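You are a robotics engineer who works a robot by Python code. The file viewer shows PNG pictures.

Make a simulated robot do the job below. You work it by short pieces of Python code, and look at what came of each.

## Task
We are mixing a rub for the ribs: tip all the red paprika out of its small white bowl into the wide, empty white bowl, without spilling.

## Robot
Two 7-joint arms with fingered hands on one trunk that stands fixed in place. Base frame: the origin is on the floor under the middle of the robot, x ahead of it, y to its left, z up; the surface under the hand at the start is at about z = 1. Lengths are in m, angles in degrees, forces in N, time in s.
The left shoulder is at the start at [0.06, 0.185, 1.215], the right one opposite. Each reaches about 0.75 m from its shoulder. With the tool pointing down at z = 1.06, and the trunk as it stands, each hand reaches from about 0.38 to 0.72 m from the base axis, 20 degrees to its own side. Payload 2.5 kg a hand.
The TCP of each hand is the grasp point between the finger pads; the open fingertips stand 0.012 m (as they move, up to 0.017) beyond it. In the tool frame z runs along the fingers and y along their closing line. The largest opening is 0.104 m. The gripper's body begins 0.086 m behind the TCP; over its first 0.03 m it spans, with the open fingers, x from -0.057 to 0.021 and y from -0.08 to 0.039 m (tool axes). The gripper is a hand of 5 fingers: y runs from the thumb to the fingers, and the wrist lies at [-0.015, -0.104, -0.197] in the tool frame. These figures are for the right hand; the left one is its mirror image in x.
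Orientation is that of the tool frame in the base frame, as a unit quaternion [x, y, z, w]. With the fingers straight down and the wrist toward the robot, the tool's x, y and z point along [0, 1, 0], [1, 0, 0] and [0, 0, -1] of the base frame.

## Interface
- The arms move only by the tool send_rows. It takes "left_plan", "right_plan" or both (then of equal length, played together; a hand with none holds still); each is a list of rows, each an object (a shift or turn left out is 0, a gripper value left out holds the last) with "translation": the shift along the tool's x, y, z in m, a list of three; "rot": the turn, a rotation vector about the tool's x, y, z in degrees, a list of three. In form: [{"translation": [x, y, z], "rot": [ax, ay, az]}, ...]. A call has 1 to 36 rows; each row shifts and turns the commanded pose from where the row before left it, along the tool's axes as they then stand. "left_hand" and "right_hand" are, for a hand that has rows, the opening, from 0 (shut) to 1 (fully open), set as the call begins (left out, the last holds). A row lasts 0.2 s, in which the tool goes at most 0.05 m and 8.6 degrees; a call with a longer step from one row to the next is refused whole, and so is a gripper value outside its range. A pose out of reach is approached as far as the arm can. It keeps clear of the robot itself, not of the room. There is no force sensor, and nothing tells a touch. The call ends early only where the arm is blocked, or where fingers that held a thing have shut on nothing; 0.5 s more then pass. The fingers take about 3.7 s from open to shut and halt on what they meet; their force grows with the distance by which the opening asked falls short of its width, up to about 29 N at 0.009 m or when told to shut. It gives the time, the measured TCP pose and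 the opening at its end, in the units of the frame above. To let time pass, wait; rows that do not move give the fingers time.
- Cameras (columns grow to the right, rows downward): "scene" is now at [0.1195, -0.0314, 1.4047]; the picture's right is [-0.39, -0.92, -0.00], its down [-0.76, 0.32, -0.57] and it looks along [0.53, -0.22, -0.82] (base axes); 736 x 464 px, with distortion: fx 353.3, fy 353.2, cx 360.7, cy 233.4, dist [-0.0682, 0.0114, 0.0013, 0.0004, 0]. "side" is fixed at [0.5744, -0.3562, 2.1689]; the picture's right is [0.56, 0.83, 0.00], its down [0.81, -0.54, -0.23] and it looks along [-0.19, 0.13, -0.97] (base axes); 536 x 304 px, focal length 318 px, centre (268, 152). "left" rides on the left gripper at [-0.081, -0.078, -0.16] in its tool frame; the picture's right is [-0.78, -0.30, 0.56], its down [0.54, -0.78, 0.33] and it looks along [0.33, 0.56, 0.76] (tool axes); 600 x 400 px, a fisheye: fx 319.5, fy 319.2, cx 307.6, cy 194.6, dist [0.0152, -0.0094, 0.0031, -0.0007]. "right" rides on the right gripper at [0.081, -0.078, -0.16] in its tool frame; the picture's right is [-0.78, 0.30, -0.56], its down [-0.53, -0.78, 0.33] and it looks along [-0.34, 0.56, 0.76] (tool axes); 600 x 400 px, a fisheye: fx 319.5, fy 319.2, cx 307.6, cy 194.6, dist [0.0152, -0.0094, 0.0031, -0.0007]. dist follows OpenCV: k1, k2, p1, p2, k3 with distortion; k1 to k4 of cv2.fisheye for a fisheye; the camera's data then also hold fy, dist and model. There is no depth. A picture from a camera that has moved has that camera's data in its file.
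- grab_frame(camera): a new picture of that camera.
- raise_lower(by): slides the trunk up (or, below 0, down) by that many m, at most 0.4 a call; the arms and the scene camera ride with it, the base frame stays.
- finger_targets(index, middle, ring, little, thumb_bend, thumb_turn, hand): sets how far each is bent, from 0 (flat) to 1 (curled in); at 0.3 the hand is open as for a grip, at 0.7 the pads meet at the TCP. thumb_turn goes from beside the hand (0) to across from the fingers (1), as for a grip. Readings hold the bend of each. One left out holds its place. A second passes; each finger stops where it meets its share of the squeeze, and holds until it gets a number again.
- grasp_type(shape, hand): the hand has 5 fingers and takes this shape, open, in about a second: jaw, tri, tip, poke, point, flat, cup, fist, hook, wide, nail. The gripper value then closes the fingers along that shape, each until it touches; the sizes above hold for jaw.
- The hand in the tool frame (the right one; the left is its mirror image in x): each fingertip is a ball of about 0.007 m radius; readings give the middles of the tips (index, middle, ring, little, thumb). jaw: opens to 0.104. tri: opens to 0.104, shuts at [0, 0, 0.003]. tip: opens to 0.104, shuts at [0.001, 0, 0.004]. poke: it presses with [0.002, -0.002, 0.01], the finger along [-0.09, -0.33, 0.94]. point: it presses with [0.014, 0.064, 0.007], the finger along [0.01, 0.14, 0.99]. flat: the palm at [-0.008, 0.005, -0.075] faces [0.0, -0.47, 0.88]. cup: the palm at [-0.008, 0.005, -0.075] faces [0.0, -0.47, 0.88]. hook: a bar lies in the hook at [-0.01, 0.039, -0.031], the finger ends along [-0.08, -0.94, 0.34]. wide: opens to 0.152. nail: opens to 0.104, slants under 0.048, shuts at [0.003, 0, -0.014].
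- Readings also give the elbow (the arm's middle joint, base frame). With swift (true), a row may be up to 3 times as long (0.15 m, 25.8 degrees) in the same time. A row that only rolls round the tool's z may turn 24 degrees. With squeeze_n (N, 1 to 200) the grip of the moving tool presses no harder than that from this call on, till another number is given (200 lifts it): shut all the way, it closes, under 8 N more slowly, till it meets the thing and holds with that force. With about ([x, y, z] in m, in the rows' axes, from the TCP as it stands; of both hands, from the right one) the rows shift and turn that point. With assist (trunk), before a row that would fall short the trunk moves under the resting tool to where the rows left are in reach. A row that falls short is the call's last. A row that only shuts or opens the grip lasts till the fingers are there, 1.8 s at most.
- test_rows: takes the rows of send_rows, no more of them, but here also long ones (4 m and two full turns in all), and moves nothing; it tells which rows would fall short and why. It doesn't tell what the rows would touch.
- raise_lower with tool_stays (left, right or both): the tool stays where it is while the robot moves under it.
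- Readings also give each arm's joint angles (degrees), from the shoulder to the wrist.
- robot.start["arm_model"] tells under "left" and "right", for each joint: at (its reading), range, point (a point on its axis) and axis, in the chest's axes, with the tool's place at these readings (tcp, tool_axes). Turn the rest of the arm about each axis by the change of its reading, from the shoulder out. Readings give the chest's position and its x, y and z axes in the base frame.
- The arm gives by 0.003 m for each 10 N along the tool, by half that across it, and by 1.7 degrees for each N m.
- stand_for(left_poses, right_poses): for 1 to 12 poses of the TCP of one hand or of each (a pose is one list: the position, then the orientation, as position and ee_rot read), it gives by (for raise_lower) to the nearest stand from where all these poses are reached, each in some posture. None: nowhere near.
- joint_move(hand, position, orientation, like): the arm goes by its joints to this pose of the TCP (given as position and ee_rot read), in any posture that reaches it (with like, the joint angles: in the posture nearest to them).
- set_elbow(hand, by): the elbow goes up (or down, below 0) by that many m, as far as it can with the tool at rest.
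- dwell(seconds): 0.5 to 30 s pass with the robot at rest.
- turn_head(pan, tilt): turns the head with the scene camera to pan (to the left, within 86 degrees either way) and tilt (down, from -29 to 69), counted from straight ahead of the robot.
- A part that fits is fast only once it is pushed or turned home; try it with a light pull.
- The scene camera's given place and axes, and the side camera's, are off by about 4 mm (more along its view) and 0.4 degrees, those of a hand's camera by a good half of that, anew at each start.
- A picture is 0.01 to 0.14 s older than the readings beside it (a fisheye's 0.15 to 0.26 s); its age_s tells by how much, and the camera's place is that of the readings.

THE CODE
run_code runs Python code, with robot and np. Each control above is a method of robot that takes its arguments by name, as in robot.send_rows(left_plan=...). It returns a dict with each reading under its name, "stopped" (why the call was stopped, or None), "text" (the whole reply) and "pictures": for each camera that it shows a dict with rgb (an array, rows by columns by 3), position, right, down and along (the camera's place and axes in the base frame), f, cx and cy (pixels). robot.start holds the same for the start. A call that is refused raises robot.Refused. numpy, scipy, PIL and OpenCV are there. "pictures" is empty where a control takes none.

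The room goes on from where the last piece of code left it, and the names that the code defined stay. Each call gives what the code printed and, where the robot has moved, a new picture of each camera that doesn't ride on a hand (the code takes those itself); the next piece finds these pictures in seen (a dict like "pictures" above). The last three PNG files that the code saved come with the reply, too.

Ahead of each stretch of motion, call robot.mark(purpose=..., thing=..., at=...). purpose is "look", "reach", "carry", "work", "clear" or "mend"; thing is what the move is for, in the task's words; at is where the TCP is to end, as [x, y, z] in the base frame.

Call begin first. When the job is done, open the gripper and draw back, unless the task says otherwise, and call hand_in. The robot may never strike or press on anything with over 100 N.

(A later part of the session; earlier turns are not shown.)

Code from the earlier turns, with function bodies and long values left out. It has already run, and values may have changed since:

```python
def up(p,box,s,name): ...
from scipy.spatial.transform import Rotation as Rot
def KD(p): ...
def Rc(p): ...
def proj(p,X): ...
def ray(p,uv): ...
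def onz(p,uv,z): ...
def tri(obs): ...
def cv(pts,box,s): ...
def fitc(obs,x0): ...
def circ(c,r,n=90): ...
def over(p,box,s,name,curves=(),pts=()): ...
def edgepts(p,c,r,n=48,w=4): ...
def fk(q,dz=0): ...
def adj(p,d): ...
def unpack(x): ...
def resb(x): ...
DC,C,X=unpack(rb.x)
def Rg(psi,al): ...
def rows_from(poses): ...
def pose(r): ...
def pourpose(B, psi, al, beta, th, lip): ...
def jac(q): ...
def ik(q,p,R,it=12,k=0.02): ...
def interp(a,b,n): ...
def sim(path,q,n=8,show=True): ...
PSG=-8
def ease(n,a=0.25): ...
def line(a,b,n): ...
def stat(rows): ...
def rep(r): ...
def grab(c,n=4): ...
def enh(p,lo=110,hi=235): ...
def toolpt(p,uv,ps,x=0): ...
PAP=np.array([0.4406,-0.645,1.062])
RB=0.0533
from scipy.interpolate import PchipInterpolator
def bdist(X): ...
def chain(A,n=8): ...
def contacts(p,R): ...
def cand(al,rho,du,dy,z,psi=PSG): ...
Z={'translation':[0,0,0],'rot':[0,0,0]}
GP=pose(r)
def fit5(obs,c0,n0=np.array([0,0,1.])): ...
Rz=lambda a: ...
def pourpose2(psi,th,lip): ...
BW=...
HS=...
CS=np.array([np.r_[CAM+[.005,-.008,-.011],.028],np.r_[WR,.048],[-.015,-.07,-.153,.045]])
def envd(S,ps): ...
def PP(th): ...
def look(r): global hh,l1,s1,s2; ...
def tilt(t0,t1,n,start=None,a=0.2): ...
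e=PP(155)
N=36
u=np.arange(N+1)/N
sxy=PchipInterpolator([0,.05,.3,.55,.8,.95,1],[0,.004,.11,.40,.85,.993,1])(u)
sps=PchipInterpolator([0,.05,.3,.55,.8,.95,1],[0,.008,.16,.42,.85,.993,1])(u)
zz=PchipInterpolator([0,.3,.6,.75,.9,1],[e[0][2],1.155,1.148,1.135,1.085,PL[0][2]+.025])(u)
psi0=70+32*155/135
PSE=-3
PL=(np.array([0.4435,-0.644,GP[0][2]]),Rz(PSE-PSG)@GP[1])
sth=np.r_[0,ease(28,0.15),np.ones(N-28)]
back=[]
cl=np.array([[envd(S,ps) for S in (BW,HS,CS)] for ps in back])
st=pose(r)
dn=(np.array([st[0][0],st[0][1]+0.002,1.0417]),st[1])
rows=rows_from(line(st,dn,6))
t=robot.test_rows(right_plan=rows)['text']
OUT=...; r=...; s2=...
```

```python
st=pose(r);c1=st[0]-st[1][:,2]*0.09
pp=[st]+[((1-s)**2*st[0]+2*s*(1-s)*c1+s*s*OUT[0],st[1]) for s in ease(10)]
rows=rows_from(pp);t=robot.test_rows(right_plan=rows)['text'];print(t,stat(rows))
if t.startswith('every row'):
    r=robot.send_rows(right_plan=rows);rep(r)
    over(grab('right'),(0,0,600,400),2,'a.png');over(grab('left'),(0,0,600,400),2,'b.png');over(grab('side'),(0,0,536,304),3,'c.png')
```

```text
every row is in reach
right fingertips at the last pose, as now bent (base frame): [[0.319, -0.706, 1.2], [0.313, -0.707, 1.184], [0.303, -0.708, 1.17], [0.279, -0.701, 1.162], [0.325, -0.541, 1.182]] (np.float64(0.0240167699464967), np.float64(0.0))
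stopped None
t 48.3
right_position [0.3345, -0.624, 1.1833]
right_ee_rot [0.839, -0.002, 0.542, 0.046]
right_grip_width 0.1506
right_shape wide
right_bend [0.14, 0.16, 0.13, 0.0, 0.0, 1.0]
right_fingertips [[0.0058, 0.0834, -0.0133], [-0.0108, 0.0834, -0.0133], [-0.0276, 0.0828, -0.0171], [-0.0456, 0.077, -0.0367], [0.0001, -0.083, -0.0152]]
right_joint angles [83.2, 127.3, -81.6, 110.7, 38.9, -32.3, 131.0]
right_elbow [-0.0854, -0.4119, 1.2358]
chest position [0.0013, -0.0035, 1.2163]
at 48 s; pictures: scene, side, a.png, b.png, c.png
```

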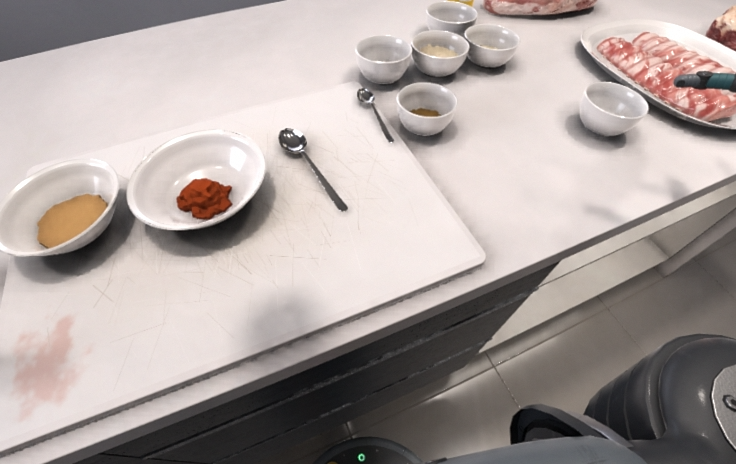

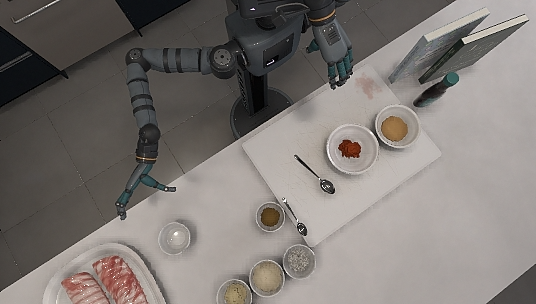

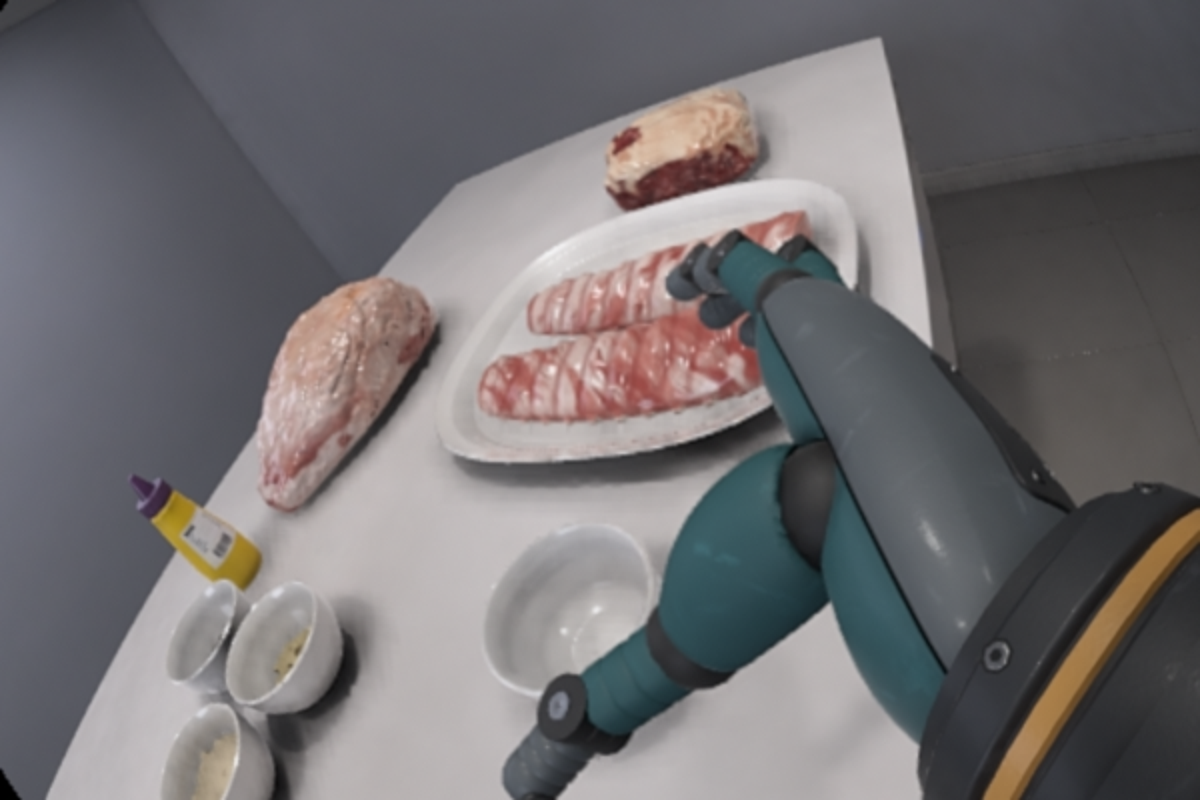

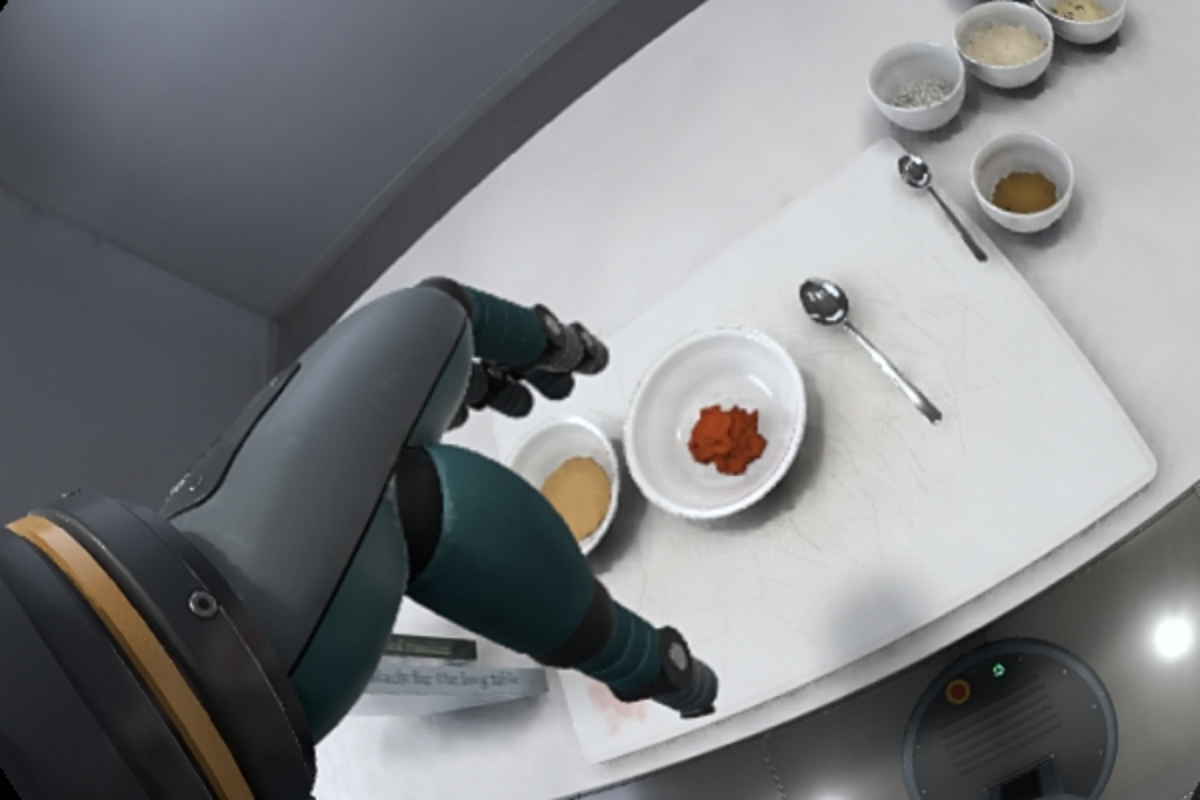

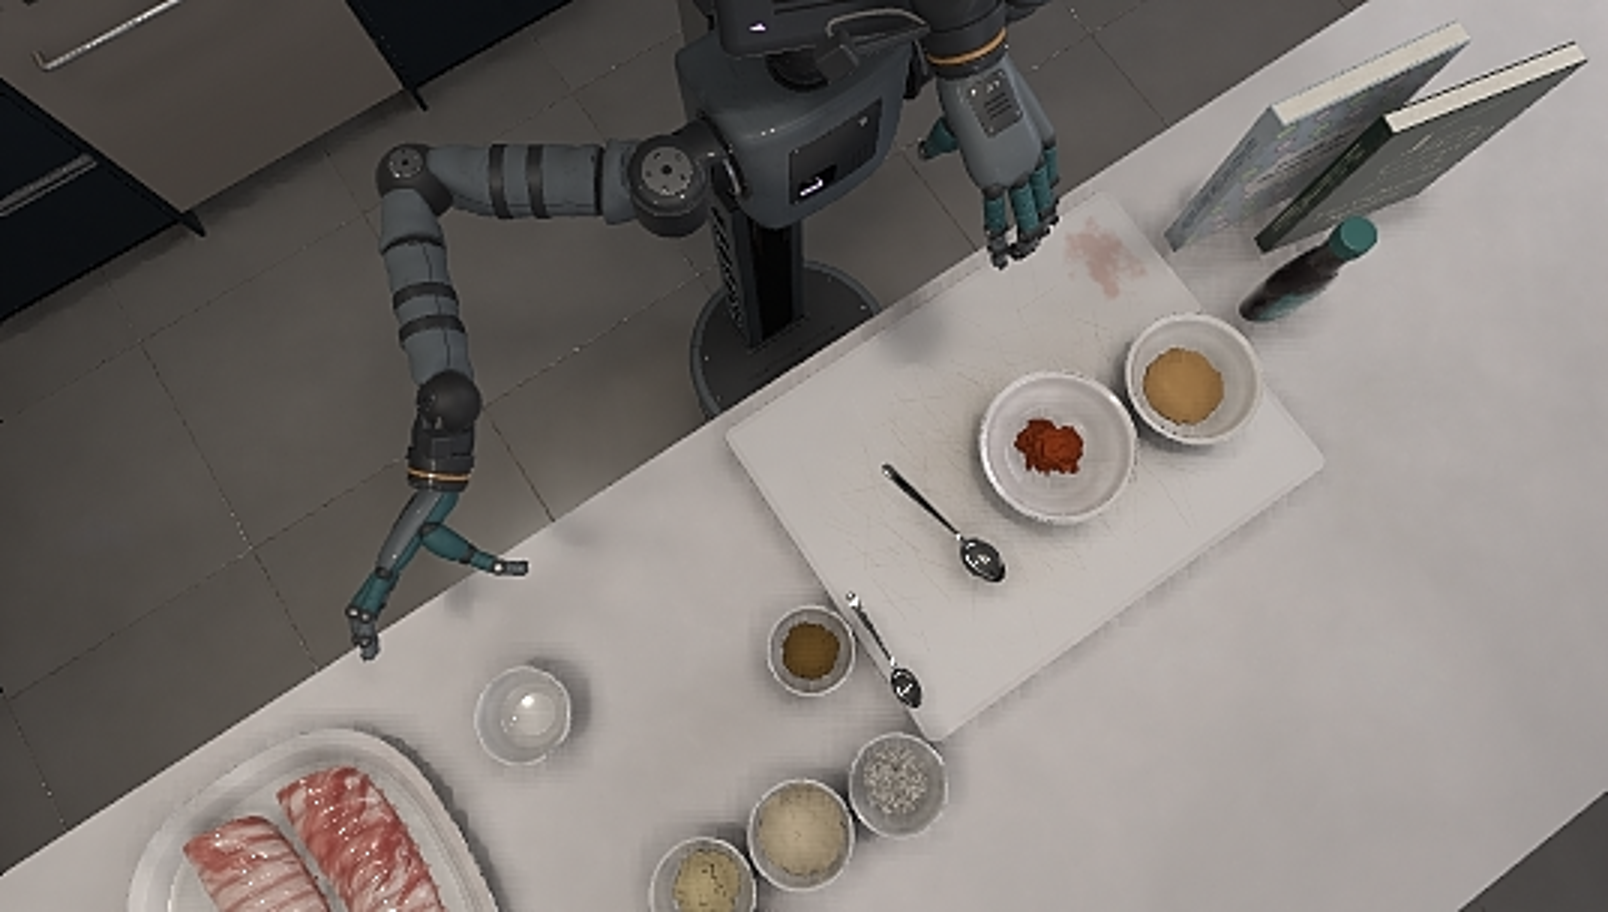

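Request:
hand_in()

```text
Handed in.
```

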